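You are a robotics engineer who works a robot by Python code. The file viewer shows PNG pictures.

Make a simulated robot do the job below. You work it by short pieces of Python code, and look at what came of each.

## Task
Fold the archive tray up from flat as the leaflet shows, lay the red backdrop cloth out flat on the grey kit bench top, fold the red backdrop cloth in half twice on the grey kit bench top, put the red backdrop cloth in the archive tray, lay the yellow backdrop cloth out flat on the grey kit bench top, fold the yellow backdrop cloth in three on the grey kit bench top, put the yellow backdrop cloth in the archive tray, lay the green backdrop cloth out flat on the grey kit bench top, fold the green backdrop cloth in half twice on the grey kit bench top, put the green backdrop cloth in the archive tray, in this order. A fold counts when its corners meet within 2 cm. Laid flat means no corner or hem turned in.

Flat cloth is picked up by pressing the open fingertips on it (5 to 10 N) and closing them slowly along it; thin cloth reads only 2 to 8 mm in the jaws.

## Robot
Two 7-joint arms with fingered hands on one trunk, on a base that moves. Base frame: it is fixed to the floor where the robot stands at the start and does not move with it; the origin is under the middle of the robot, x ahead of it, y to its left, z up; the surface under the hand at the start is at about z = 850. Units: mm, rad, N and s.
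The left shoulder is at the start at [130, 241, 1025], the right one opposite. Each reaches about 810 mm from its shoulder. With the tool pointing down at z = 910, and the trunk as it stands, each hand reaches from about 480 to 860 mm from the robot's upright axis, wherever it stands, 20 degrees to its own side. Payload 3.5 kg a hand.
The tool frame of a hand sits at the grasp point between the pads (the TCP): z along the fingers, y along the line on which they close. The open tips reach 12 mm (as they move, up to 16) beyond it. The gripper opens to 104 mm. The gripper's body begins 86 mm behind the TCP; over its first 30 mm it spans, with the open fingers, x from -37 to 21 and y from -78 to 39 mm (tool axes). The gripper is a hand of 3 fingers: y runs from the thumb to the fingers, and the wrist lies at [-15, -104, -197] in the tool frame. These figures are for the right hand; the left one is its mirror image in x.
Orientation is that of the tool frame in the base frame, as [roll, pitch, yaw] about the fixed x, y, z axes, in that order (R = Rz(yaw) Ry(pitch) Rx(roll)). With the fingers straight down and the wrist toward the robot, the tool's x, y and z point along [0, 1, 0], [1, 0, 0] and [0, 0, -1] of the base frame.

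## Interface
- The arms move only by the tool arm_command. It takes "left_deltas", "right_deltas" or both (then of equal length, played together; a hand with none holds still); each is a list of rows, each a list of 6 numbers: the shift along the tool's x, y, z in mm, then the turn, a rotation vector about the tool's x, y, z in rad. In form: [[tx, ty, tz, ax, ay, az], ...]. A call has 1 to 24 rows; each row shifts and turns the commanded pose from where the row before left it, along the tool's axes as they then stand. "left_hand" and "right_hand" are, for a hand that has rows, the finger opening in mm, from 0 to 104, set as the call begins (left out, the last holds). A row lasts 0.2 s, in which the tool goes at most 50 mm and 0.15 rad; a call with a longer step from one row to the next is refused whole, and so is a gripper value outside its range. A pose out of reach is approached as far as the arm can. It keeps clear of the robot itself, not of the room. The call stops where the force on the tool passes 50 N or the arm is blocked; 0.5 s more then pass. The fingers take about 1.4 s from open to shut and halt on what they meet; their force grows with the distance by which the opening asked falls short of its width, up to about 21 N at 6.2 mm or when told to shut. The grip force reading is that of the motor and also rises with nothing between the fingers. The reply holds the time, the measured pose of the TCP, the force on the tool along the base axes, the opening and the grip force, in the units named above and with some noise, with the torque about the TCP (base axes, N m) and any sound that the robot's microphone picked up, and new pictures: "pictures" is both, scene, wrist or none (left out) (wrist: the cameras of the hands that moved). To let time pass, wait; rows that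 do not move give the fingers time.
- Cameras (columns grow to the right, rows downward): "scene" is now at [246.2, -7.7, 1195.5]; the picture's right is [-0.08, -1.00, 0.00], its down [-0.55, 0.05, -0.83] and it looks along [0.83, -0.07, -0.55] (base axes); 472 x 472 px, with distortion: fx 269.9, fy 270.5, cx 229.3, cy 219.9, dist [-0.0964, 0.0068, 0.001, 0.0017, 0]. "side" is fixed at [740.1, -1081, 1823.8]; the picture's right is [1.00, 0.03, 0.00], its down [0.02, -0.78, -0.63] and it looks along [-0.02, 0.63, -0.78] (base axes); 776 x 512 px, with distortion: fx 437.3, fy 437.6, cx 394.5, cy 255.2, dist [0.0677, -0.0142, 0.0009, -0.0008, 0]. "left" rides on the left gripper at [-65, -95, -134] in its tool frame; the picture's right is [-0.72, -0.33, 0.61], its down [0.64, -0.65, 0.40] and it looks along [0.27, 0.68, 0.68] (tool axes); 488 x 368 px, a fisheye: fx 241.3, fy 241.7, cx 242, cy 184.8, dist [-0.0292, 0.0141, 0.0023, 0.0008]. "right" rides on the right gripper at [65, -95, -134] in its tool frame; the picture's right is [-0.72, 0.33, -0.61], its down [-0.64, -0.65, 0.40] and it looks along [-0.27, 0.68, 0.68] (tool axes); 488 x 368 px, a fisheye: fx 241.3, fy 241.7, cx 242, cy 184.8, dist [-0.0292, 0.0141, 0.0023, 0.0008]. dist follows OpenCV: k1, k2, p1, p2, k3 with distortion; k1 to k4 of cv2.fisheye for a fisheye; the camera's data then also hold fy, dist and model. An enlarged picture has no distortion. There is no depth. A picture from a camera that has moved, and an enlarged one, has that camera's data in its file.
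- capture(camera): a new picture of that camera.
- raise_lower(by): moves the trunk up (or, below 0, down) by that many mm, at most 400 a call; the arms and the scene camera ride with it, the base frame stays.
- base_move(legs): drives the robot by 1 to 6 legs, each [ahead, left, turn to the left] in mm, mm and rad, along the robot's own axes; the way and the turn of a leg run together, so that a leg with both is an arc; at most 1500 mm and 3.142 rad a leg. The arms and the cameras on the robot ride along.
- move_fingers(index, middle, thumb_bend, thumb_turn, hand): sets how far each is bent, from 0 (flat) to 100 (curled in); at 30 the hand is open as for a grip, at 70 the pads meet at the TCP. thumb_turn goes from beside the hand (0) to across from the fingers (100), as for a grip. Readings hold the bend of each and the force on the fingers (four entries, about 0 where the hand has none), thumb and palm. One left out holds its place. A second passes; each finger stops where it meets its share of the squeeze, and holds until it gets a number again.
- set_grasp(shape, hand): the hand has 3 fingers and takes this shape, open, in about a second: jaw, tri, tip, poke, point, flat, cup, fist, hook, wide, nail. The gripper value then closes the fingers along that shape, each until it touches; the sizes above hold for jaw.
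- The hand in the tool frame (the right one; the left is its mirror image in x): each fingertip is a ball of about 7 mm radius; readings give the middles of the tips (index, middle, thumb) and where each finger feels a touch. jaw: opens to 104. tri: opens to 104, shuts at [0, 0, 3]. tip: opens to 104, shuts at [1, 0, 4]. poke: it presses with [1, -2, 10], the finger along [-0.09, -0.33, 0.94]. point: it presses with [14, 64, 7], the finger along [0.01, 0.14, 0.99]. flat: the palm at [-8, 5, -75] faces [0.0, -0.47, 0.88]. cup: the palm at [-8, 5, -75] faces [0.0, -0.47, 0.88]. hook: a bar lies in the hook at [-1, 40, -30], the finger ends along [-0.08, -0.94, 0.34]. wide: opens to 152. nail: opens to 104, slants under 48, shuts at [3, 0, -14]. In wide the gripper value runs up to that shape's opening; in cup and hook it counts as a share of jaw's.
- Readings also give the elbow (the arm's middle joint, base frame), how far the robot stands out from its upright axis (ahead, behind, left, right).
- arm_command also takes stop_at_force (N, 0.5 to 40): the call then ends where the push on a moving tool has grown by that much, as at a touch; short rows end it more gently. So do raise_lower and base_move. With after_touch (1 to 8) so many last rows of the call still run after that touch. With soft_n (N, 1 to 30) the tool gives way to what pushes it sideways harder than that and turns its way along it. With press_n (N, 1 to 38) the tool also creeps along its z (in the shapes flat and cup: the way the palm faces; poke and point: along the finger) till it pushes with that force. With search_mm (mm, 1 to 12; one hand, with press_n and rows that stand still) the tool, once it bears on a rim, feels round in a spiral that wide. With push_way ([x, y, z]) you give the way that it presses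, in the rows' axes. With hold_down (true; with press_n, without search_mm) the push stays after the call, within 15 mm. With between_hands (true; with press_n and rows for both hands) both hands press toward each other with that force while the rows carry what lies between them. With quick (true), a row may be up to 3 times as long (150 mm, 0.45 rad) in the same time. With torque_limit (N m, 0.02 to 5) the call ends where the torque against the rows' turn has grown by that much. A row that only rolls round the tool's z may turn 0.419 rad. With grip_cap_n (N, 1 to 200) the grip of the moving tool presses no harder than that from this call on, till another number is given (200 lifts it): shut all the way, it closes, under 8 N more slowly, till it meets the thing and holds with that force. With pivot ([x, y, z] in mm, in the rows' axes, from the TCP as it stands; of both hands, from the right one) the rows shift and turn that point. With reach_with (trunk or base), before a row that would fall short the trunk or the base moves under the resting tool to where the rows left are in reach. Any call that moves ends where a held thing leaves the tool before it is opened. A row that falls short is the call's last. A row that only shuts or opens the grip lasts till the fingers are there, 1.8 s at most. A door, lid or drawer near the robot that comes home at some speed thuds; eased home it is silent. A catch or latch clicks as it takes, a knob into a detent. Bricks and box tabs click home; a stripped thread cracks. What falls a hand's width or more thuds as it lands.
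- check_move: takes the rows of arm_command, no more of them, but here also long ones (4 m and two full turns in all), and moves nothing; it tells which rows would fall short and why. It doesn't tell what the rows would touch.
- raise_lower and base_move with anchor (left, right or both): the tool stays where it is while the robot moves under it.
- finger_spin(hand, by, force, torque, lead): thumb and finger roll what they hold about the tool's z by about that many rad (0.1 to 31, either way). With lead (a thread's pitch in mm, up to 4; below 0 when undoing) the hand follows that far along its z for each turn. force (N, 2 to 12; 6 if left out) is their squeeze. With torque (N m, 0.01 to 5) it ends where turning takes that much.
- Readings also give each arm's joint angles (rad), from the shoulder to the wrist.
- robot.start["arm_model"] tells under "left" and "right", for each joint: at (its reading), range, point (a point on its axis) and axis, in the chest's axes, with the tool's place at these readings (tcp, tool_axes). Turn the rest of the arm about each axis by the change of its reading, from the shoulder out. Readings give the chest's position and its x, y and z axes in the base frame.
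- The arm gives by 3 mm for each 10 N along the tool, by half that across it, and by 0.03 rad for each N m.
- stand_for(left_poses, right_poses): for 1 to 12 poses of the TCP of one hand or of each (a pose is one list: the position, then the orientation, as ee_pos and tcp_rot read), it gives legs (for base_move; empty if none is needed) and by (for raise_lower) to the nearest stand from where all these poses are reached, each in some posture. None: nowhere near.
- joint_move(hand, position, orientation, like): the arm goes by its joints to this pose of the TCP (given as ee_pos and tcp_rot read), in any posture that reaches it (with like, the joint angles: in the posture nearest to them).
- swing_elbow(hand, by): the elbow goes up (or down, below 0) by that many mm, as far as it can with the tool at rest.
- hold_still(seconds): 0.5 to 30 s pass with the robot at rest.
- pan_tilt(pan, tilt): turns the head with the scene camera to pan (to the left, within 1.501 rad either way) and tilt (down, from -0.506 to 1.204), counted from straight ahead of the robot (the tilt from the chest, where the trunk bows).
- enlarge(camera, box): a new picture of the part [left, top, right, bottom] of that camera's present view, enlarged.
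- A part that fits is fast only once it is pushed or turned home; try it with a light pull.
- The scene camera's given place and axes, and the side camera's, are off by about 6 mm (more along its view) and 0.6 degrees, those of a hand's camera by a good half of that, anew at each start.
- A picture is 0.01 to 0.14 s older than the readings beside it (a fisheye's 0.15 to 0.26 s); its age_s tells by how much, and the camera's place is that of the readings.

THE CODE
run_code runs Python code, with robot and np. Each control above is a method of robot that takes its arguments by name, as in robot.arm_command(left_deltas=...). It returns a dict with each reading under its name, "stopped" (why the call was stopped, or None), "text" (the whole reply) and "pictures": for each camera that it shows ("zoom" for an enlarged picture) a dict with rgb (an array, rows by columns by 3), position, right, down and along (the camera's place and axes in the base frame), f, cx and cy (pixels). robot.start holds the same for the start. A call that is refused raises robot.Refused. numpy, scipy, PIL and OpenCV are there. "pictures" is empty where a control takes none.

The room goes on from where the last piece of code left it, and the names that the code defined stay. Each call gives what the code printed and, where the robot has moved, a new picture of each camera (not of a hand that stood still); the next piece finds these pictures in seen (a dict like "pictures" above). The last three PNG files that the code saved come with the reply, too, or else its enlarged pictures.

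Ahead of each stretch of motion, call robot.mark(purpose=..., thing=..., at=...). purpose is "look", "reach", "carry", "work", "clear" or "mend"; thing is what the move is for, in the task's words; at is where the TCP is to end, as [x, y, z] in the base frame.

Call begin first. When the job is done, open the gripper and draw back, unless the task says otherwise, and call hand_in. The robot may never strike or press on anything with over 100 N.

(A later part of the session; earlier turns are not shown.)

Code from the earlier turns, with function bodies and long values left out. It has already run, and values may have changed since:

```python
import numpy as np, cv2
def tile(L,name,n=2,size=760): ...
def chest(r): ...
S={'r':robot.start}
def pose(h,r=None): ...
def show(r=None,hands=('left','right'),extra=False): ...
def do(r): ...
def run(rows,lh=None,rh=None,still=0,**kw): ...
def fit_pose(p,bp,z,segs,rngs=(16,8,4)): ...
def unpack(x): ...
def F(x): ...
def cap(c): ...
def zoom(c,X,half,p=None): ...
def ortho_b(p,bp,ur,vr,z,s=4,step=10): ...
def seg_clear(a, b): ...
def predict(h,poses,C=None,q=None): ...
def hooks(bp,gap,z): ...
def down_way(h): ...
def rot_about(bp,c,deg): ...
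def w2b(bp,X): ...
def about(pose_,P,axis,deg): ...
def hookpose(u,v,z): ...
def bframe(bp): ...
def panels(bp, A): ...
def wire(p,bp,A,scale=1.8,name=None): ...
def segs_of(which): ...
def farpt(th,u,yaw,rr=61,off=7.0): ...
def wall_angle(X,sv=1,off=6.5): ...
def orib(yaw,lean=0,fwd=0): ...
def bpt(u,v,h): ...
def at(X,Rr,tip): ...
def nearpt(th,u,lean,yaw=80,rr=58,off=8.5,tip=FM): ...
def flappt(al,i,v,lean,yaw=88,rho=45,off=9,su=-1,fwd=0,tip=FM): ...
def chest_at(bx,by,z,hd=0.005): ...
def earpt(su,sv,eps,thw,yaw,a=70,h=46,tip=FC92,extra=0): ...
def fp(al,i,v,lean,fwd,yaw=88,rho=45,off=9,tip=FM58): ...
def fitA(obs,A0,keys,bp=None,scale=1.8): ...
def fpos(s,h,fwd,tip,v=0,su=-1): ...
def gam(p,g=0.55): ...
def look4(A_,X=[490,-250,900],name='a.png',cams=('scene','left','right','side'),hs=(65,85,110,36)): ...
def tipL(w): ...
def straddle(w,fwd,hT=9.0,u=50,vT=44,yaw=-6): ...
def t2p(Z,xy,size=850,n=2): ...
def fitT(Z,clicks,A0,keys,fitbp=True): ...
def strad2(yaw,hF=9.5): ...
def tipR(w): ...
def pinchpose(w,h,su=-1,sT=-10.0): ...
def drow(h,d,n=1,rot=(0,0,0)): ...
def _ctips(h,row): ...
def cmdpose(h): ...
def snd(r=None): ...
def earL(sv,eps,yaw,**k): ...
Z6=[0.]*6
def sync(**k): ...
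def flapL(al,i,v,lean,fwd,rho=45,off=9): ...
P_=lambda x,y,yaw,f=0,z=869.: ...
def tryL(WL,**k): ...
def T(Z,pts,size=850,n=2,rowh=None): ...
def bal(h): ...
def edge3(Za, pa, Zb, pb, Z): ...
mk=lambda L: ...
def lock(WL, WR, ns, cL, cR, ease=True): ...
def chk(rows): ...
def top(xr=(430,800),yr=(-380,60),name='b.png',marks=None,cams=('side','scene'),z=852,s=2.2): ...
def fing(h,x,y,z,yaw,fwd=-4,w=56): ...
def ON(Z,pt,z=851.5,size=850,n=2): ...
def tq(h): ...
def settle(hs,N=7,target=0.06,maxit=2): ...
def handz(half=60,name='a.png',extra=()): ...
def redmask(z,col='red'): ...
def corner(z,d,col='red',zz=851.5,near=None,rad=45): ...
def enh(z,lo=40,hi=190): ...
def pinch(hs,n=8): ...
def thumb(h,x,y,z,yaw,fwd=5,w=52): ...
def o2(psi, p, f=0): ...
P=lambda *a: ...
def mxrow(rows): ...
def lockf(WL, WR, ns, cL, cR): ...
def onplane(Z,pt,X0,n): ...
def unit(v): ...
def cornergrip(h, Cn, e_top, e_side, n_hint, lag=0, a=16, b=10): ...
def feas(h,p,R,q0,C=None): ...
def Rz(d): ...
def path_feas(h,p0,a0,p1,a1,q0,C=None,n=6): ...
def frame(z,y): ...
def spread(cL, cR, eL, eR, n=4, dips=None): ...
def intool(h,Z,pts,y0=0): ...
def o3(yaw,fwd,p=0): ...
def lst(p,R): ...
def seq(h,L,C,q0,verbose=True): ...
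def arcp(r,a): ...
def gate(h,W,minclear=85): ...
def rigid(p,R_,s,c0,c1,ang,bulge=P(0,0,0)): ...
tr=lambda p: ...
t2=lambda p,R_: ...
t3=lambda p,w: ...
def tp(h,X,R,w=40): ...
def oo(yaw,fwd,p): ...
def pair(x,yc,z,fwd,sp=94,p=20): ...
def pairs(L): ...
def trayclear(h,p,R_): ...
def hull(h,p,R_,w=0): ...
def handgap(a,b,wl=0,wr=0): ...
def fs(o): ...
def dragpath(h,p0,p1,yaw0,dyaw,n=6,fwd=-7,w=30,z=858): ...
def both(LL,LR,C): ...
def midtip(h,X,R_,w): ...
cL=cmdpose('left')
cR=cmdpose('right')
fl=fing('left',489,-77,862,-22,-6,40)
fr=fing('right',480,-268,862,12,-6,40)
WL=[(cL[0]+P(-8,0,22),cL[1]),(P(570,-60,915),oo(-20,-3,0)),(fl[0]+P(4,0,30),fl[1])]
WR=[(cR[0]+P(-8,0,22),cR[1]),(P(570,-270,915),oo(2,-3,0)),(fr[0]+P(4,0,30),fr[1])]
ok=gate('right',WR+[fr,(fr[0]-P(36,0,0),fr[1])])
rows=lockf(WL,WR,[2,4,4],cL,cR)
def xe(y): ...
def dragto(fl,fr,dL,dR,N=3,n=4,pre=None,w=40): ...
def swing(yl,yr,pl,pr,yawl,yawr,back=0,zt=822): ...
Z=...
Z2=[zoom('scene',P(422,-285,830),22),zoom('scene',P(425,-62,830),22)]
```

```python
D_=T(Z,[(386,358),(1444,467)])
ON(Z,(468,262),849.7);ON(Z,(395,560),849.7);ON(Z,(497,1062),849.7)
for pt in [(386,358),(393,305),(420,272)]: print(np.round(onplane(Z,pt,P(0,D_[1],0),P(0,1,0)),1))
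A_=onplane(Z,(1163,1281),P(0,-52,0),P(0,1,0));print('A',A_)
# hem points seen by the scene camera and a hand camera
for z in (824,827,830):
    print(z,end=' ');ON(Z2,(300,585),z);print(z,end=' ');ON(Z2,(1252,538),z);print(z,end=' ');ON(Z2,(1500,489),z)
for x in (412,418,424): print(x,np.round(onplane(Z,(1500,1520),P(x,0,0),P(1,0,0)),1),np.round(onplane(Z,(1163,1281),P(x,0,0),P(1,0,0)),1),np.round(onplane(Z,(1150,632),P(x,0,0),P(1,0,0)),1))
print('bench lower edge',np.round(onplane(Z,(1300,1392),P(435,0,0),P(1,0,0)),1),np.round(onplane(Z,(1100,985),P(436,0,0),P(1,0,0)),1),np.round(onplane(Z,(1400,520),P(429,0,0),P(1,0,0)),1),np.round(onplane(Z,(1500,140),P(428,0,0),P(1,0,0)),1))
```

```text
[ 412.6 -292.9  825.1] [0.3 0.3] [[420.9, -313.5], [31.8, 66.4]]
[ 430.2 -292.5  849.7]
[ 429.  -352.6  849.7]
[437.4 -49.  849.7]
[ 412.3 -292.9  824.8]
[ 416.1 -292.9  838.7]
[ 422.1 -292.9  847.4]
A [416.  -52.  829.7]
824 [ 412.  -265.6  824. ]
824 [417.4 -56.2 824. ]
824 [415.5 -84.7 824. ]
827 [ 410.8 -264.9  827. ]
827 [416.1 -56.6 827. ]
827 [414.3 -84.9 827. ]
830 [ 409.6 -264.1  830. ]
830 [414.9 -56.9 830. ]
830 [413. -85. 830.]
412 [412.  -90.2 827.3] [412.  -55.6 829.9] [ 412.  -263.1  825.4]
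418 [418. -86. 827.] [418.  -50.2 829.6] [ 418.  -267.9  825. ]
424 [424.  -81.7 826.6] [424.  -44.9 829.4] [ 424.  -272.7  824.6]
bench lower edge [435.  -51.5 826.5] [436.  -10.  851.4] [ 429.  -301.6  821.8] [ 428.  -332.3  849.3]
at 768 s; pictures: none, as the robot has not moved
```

```python
def scoop(yl,yr,pl,pr,path=((26,813),(10,814),(10.5,822),(15,833),(19,845),(10,850)),ns=(2,2,1,2,2,2)):
    cL=cmdpose('left');cR=cmdpose('right')
    WL=[tp('left',[xe(yl)-d,yl,z],o3(0,59,pl)) for d,z in path];WR=[tp('right',[xe(yr)-d,yr,z],o3(0,59,pr)) for d,z in path]
    rows=lockf(WL,WR,list(ns),cL,cR)
    assert chk(rows)
    run(rows,stop_at_force=8);show(S['r'])
scoop(-75,-271,-15,10)
pl_,pr_=pose('left')[0],pose('right')[0]
Z=[zoom('side',P(418,-280,855),16),zoom('left',P(415,-270,855),35),zoom('side',P(422,-66,855),16),zoom('right',P(420,-75,855),35)]
tile([gam(z,0.6) for z in Z],'a.png',2,850)
Z2=[zoom('left',P(420,-75,858),50),zoom('right',P(415,-271,858),50)]
tile([gam(z,0.6) for z in Z2],'b.png',2,850)
```

```text
11 rows [(np.float64(16.8), np.float64(0.0)), (np.float64(17.3), np.float64(0.0))] every row is in reach
left fingertips at the last pose, as now bent (base frame): [[452.0, -83.0, 897.0], [456.0, -65.0, 895.0], [425.0, -76.0, 849.0]]
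right fingertips at the last pose, as now bent (base frame): [[448.0, -265.0, 896.0], [450.0, -281.0, 895.0], [419.0, -271.0, 849.0]]
t 772.2 stopped: None base [24.2, -99.0, 0.003]
  left [436.8 -75.2 873.4] z [ 0.8 -0.3 -0.5] y [ 0.5 -0.   0.9] F [-0.7, -0.7, -0.4] w 41.0 g 0.2 ff [0.0, 0.0, 0.0, 0.0, 0.0, 0.0]
  right [ 431.4 -270.8  875.1] z [ 0.8  0.2 -0.5] y [0.5 0.  0.9] F [0.5, 1.0, 0.4] w 40.3 g 0.0 ff [0.0, 0.0, 0.0, 0.0, 0.0, 0.1]
   left joints allow a turn about the tool's z of : [5.061, -1.745]
   right joints allow a turn about the tool's z of : [1.396, -4.712]
   stops so far : 1, the hardest at 67 N
at 772 s; pictures: scene, right, left, side, a.png, b.png
```

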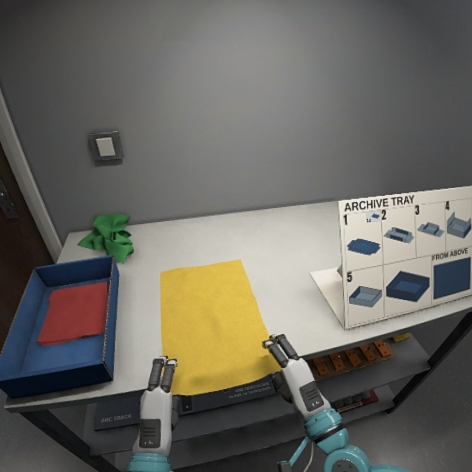

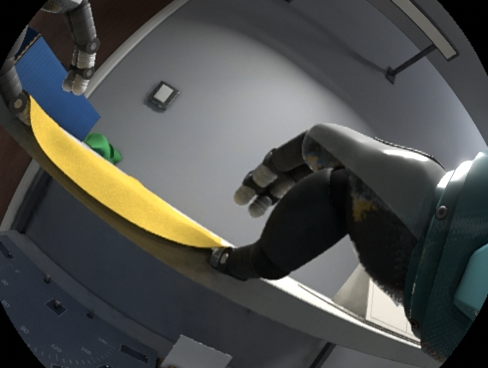

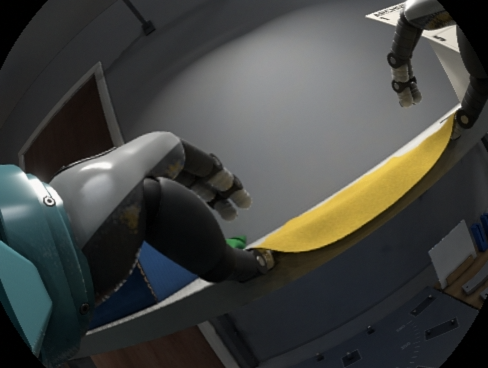

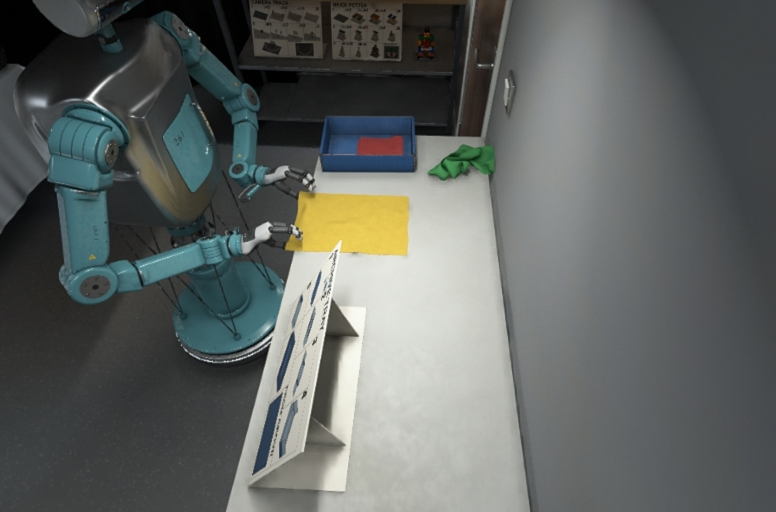

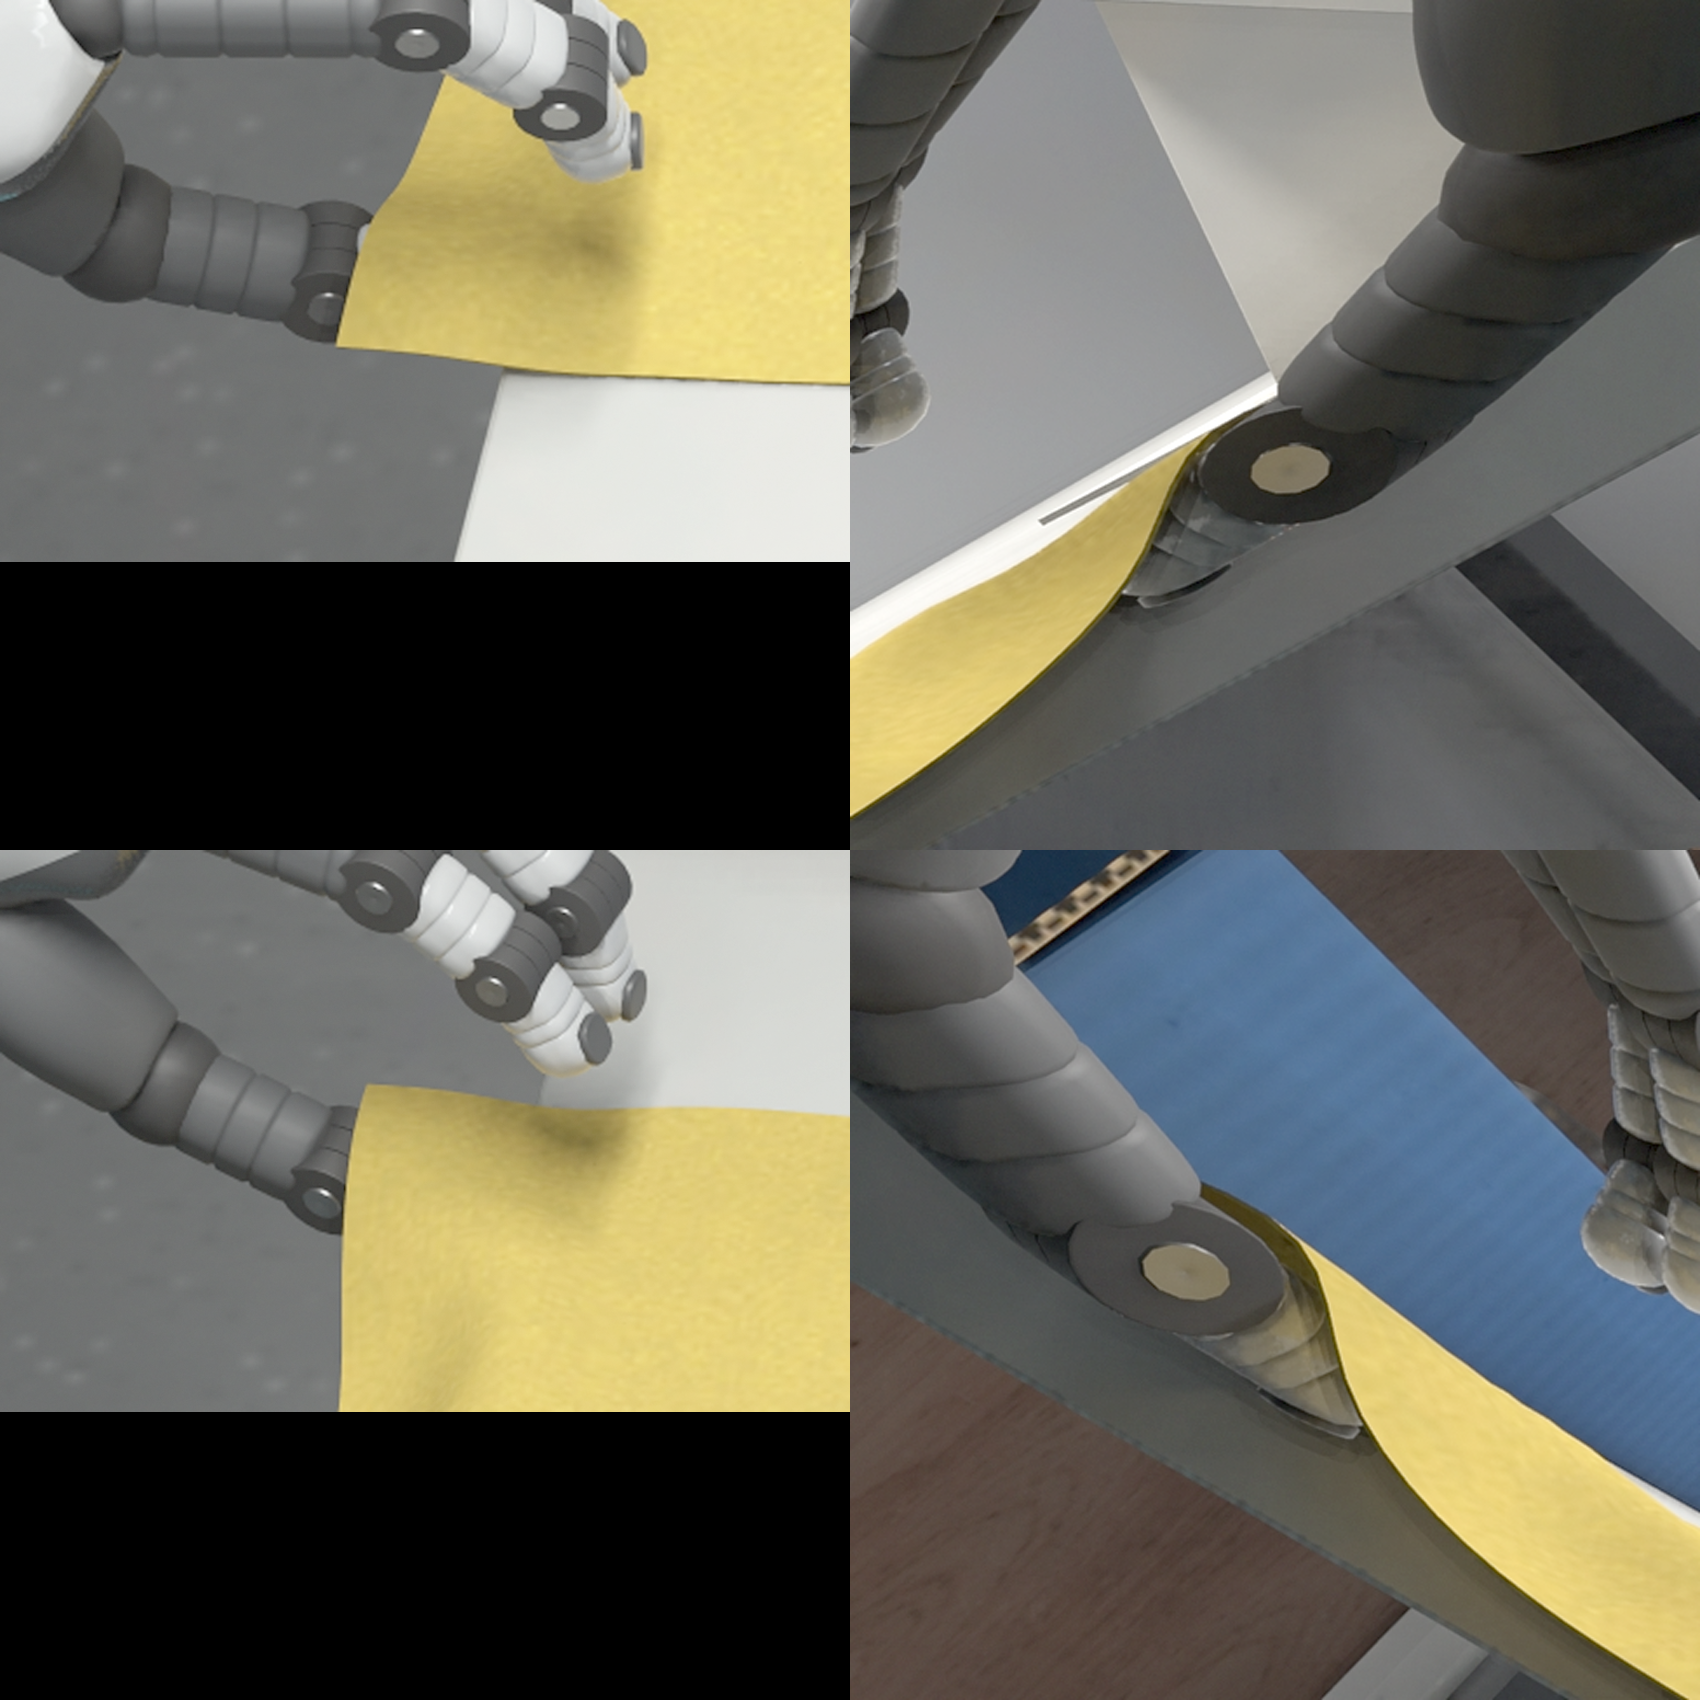

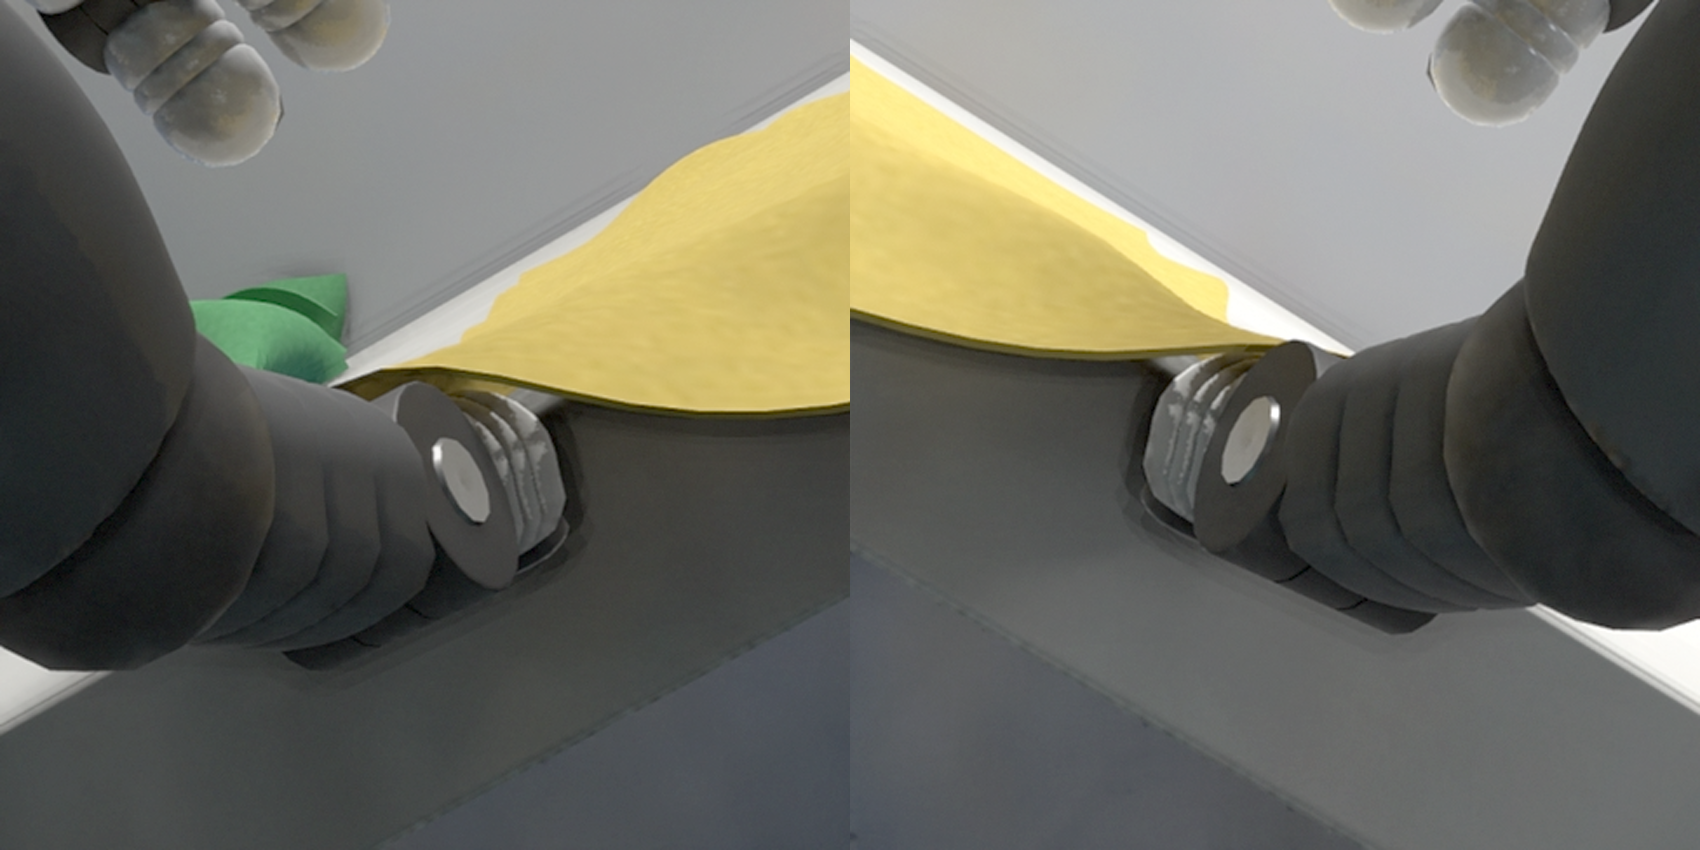

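```python
def close2(dy=7,cap=12):
    rr=[[0,-dy*0.55,0,0,0,0],[0,-dy*0.45,0,0,0,0]]+[Z6]*6
    do(robot.arm_command(left_deltas=rr,right_deltas=rr,left_hand=0,right_hand=0,grip_cap_n=cap));show(S['r'])
close2()
pl_,pr_=pose('left')[0],pose('right')[0]
Z=[zoom('side',pr_,16),zoom('left',pr_,30),zoom('side',pl_,16),zoom('right',pl_,30)]
tile([gam(z,0.6) for z in Z],'a.png',2,850)
ZZ=top((380,860),(-400,30),s=1.8)
```

```text
t 774.3 stopped: None base [24.1, -99.0, 0.003]
  left [432.6 -75.1 868.2] z [ 0.8 -0.3 -0.5] y [ 0.5 -0.   0.9] F [0.0, 0.3, 1.1] w 1.2 g 5.6 ff [0.1, 0.0, 0.1, 0.0, 0.5, 0.1]
  right [ 426.6 -272.4  868.8] z [ 0.8  0.2 -0.5] y [ 0.5 -0.   0.9] F [0.5, 0.3, -0.4] w 0.1 g 2.6 ff [0.0, 0.1, 0.0, 0.1, 0.0, 0.0]
   left_mean force : [-0.42, -0.06, -0.16]
   left_touch : [None, None, [3.8, -16.5, 10.5]]
   right_mean force : [-0.08, 0.04, -0.22]
   left joints allow a turn about the tool's z of : [5.061, -1.92]
   right joints allow a turn about the tool's z of : [1.571, -4.712]
   stops so far : 1, the hardest at 67 N
at 774 s; pictures: scene, right, left, side, a.png, b.png
```

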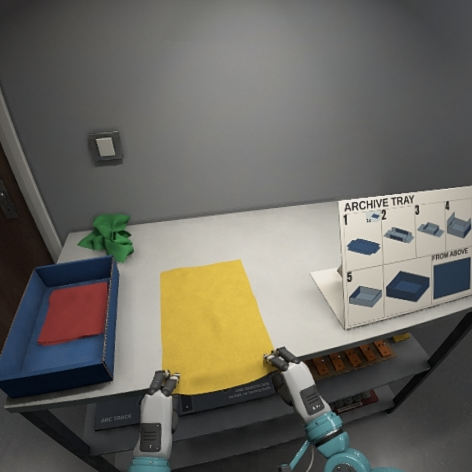

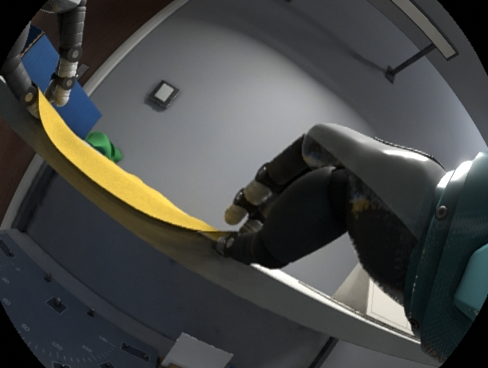

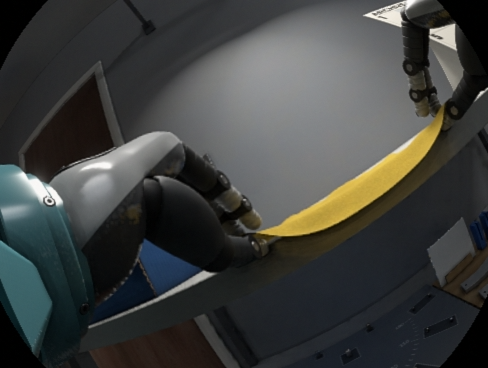

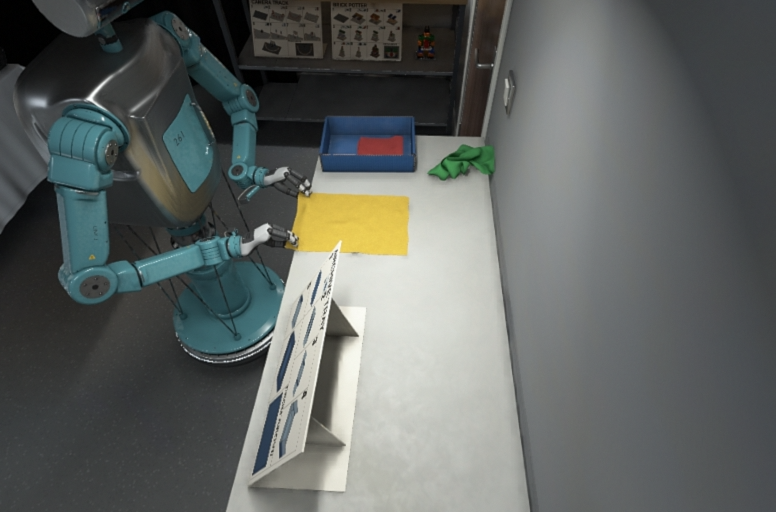

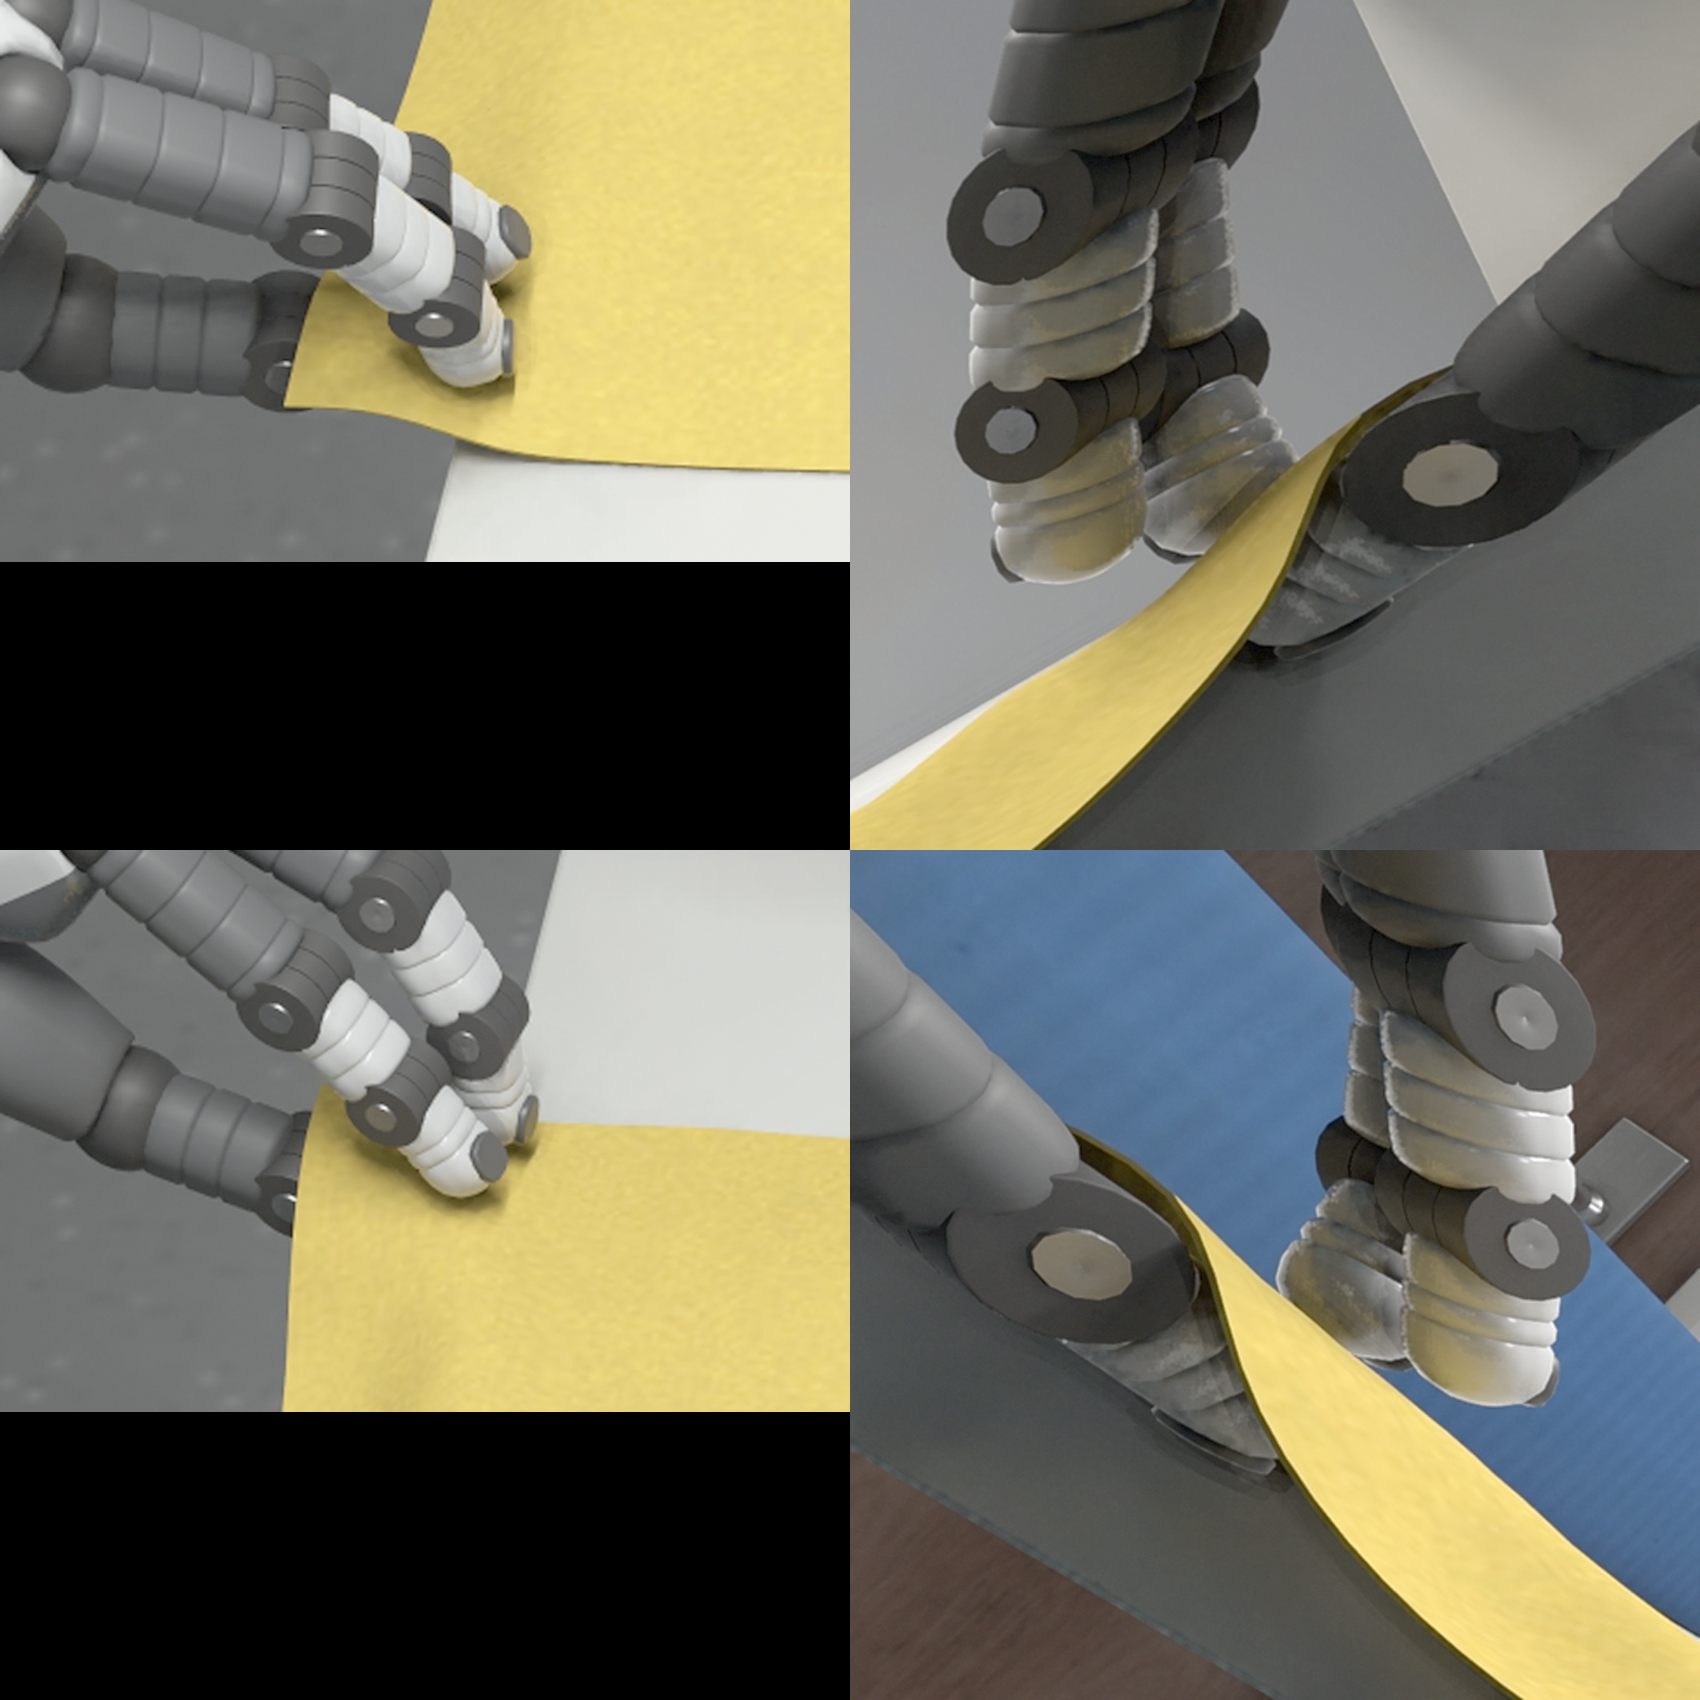

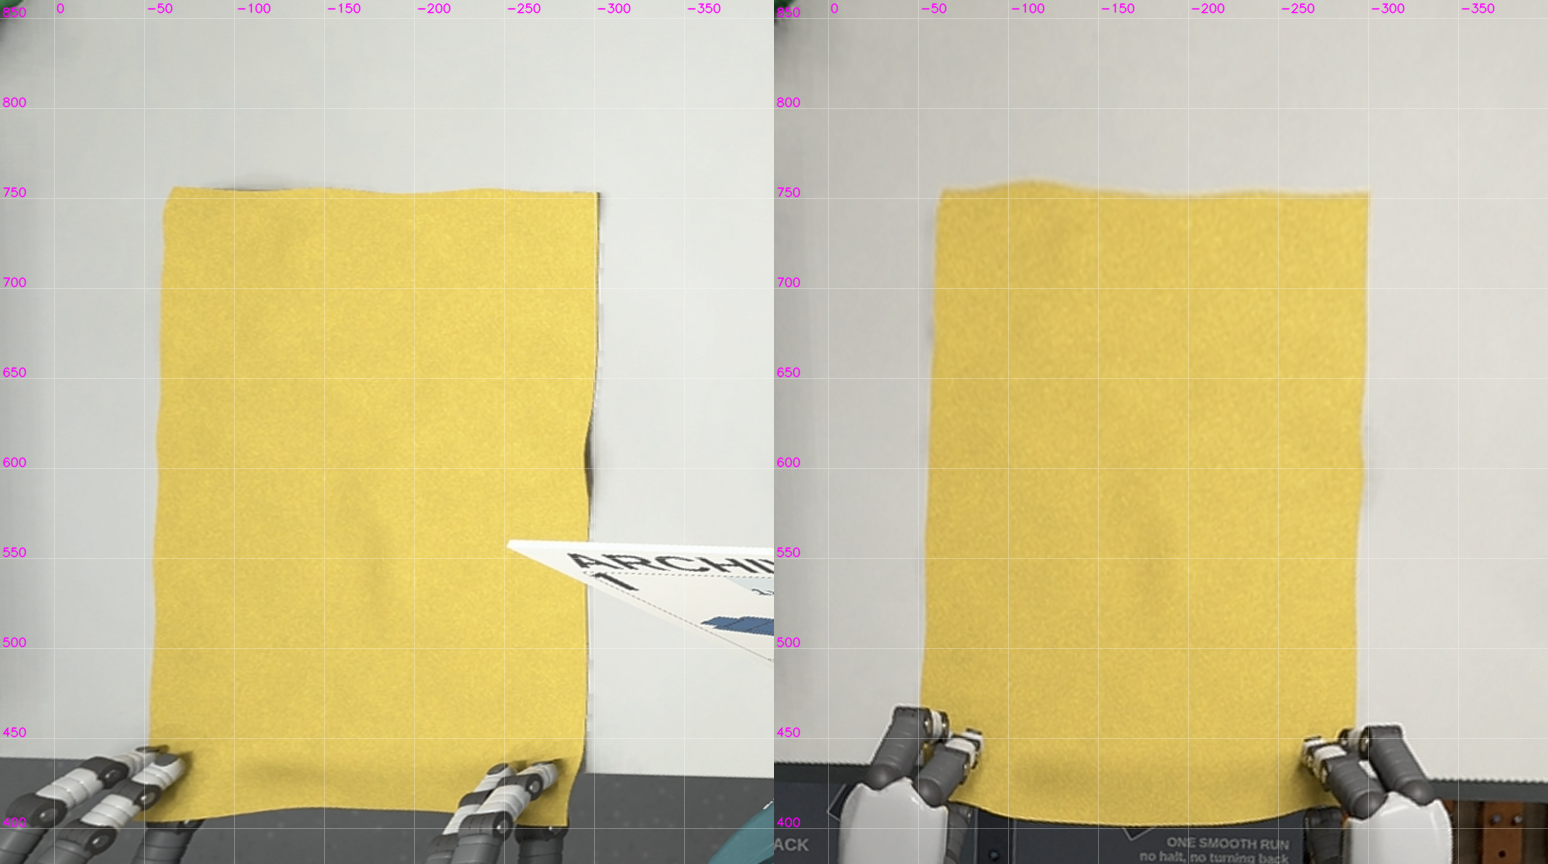

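```python
cL=cmdpose('left');cR=cmdpose('right');print(cL[0],cR[0])
def hp(L,pl=-15,pr=10):
    return [(P(x,yl,z),o3(0,f,pl)) for x,dx,yl,yr,z,f in L],[(P(x+dx,yr,z),o3(0,f,pr)) for x,dx,yl,yr,z,f in L]
L=[(455,-6,-75.5,-272.5,892,45),(480,-5,-76.5,-273.5,920,28),(504,-5,-77.5,-274.5,940,12),(540,-4,-78.5,-276,925,-2),(570,-3,-79.5,-277.5,899,-12)]
WL,WR=hp(L);EL,ER=hp([(596,-3,-80,-278,872,-18)])
ok=gate('right',WR+ER);print(fs(seq('left',WL+EL,chest(S['r']),S['r']['left_joint angles'])))
rows=lockf(WL,WR,[3,3,3,3,3],cL,cR)
if ok and chk(rows):
    robot.mark(purpose='work',thing='yellow backdrop cloth',at=[596,-80,872])
    do(robot.arm_command(left_deltas=[[0,1.5,0,0,0,0]]+[Z6]*2,right_deltas=[[0,1.5,0,0,0,0]]+[Z6]*2,left_hand=0,right_hand=0,grip_cap_n=12));show(S['r'])
    if min(S['r']['left_gripper_force'] if 'left_gripper_force' in S['r'] else 9,9)>4:
        cL=cmdpose('left');cR=cmdpose('right');rows=lockf(WL,WR,[3,3,3,3,3],cL,cR)
        run(rows);show(S['r'])
        Z=[zoom('side',P(570,-175,870),48),zoom('scene',P(590,-175,870),90),zoom('left',P(550,-130,860),130),zoom('right',P(550,-220,860),130)]
        tile([gam(z,1.0) for z in Z],'a.png',2,850)
        ZZ=top((450,800),(-340,-20),s=2.4)
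```

```text
[433.1 -74.8 868.8] [ 427.7 -271.6  868.5]
right [(0.0, 0.0, 0.37, 4.0, 202.0), (0.0, 0.0, 0.22, 4.0, 200.0), (0.0, 0.0, 0.29, 4.0, 196.0), (0.0, 0.0, 0.59, 4.0, 183.0), (0.0, 0.0, 0.65, 6.0, 167.0), (0.0, 0.0, 0.68, 6.0, 143.0)]
[(0.0, 0.0, 0.54, 4.0, 399.0), (0.0, 0.0, 0.41, 4.0, 398.0), (0.0, 0.0, 0.47, 4.0, 397.0), (0.0, 0.0, 0.66, 6.0, 398.0), (0.0, 0.0, 0.68, 2.0, 402.0), (0.0, 0.0, 0.56, 2.0, 410.0)]
15 rows [(np.float64(14.0), np.float64(0.102)), (np.float64(14.4), np.float64(0.102))] every row is in reach
left fingertips at the last pose, as now bent (base frame): [[571.0, -86.0, 896.0], [570.0, -70.0, 892.0], [553.0, -80.0, 900.0]]
right fingertips at the last pose, as now bent (base frame): [[570.0, -270.0, 895.0], [565.0, -287.0, 894.0], [551.0, -276.0, 900.0]]
t 775.5 stopped: None base [24.1, -99.0, 0.003]
  left [431.2 -75.  868.6] z [ 0.8 -0.3 -0.5] y [ 0.5 -0.   0.8] F [-3.7, -0.3, -0.8] w 0.3 g 4.6 ff [0.1, 0.0, 0.1, 0.0, 4.1, 0.0]
  right [ 426.9 -271.9  871. ] z [ 0.8  0.2 -0.5] y [ 0.5 -0.   0.9] F [-2.8, 0.2, -0.9] w 0.1 g 5.1 ff [0.0, 0.0, 0.0, 0.0, 2.6, 0.1]
   left_mean force : [-3.97, 0.41, -0.09]
   left_touch : [None, None, [5.3, -15.3, 10.0]]
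   right_mean force : [-2.78, 0.1, -0.67]
   right_touch : [None, None, [-5.7, -16.2, 11.8]]
   left joints allow a turn about the tool's z of : [5.061, -1.92]
   right joints allow a turn about the tool's z of : [1.571, -4.712]
   stops so far : 1, the hardest at 67 N
t 779.6 stopped: None base [24.2, -99.0, 0.003]
  left [569.  -80.9 898.7] z [-0.2 -0.3 -0.9] y [ 1.   0.  -0.2] F [-0.3, -0.2, 0.3] w 0.3 g 5.0 ff [0.0, 0.1, 0.0, 0.0, 0.0, 0.0]
  right [ 565.2 -277.4  899.7] z [-0.2  0.2 -1. ] y [ 1.   0.  -0.2] F [0.5, 0.9, 0.8] w 0.1 g 5.8 ff [0.1, 0.1, 0.1, 0.0, 0.0, 0.1]
   left joints allow a turn about the tool's z of : [1.571, -1.222]
   right joints allow a turn about the tool's z of : [1.92, -1.571]
   stops so far : 1, the hardest at 67 N
at 780 s; pictures: scene, right, left, side, a.png, b.png
```

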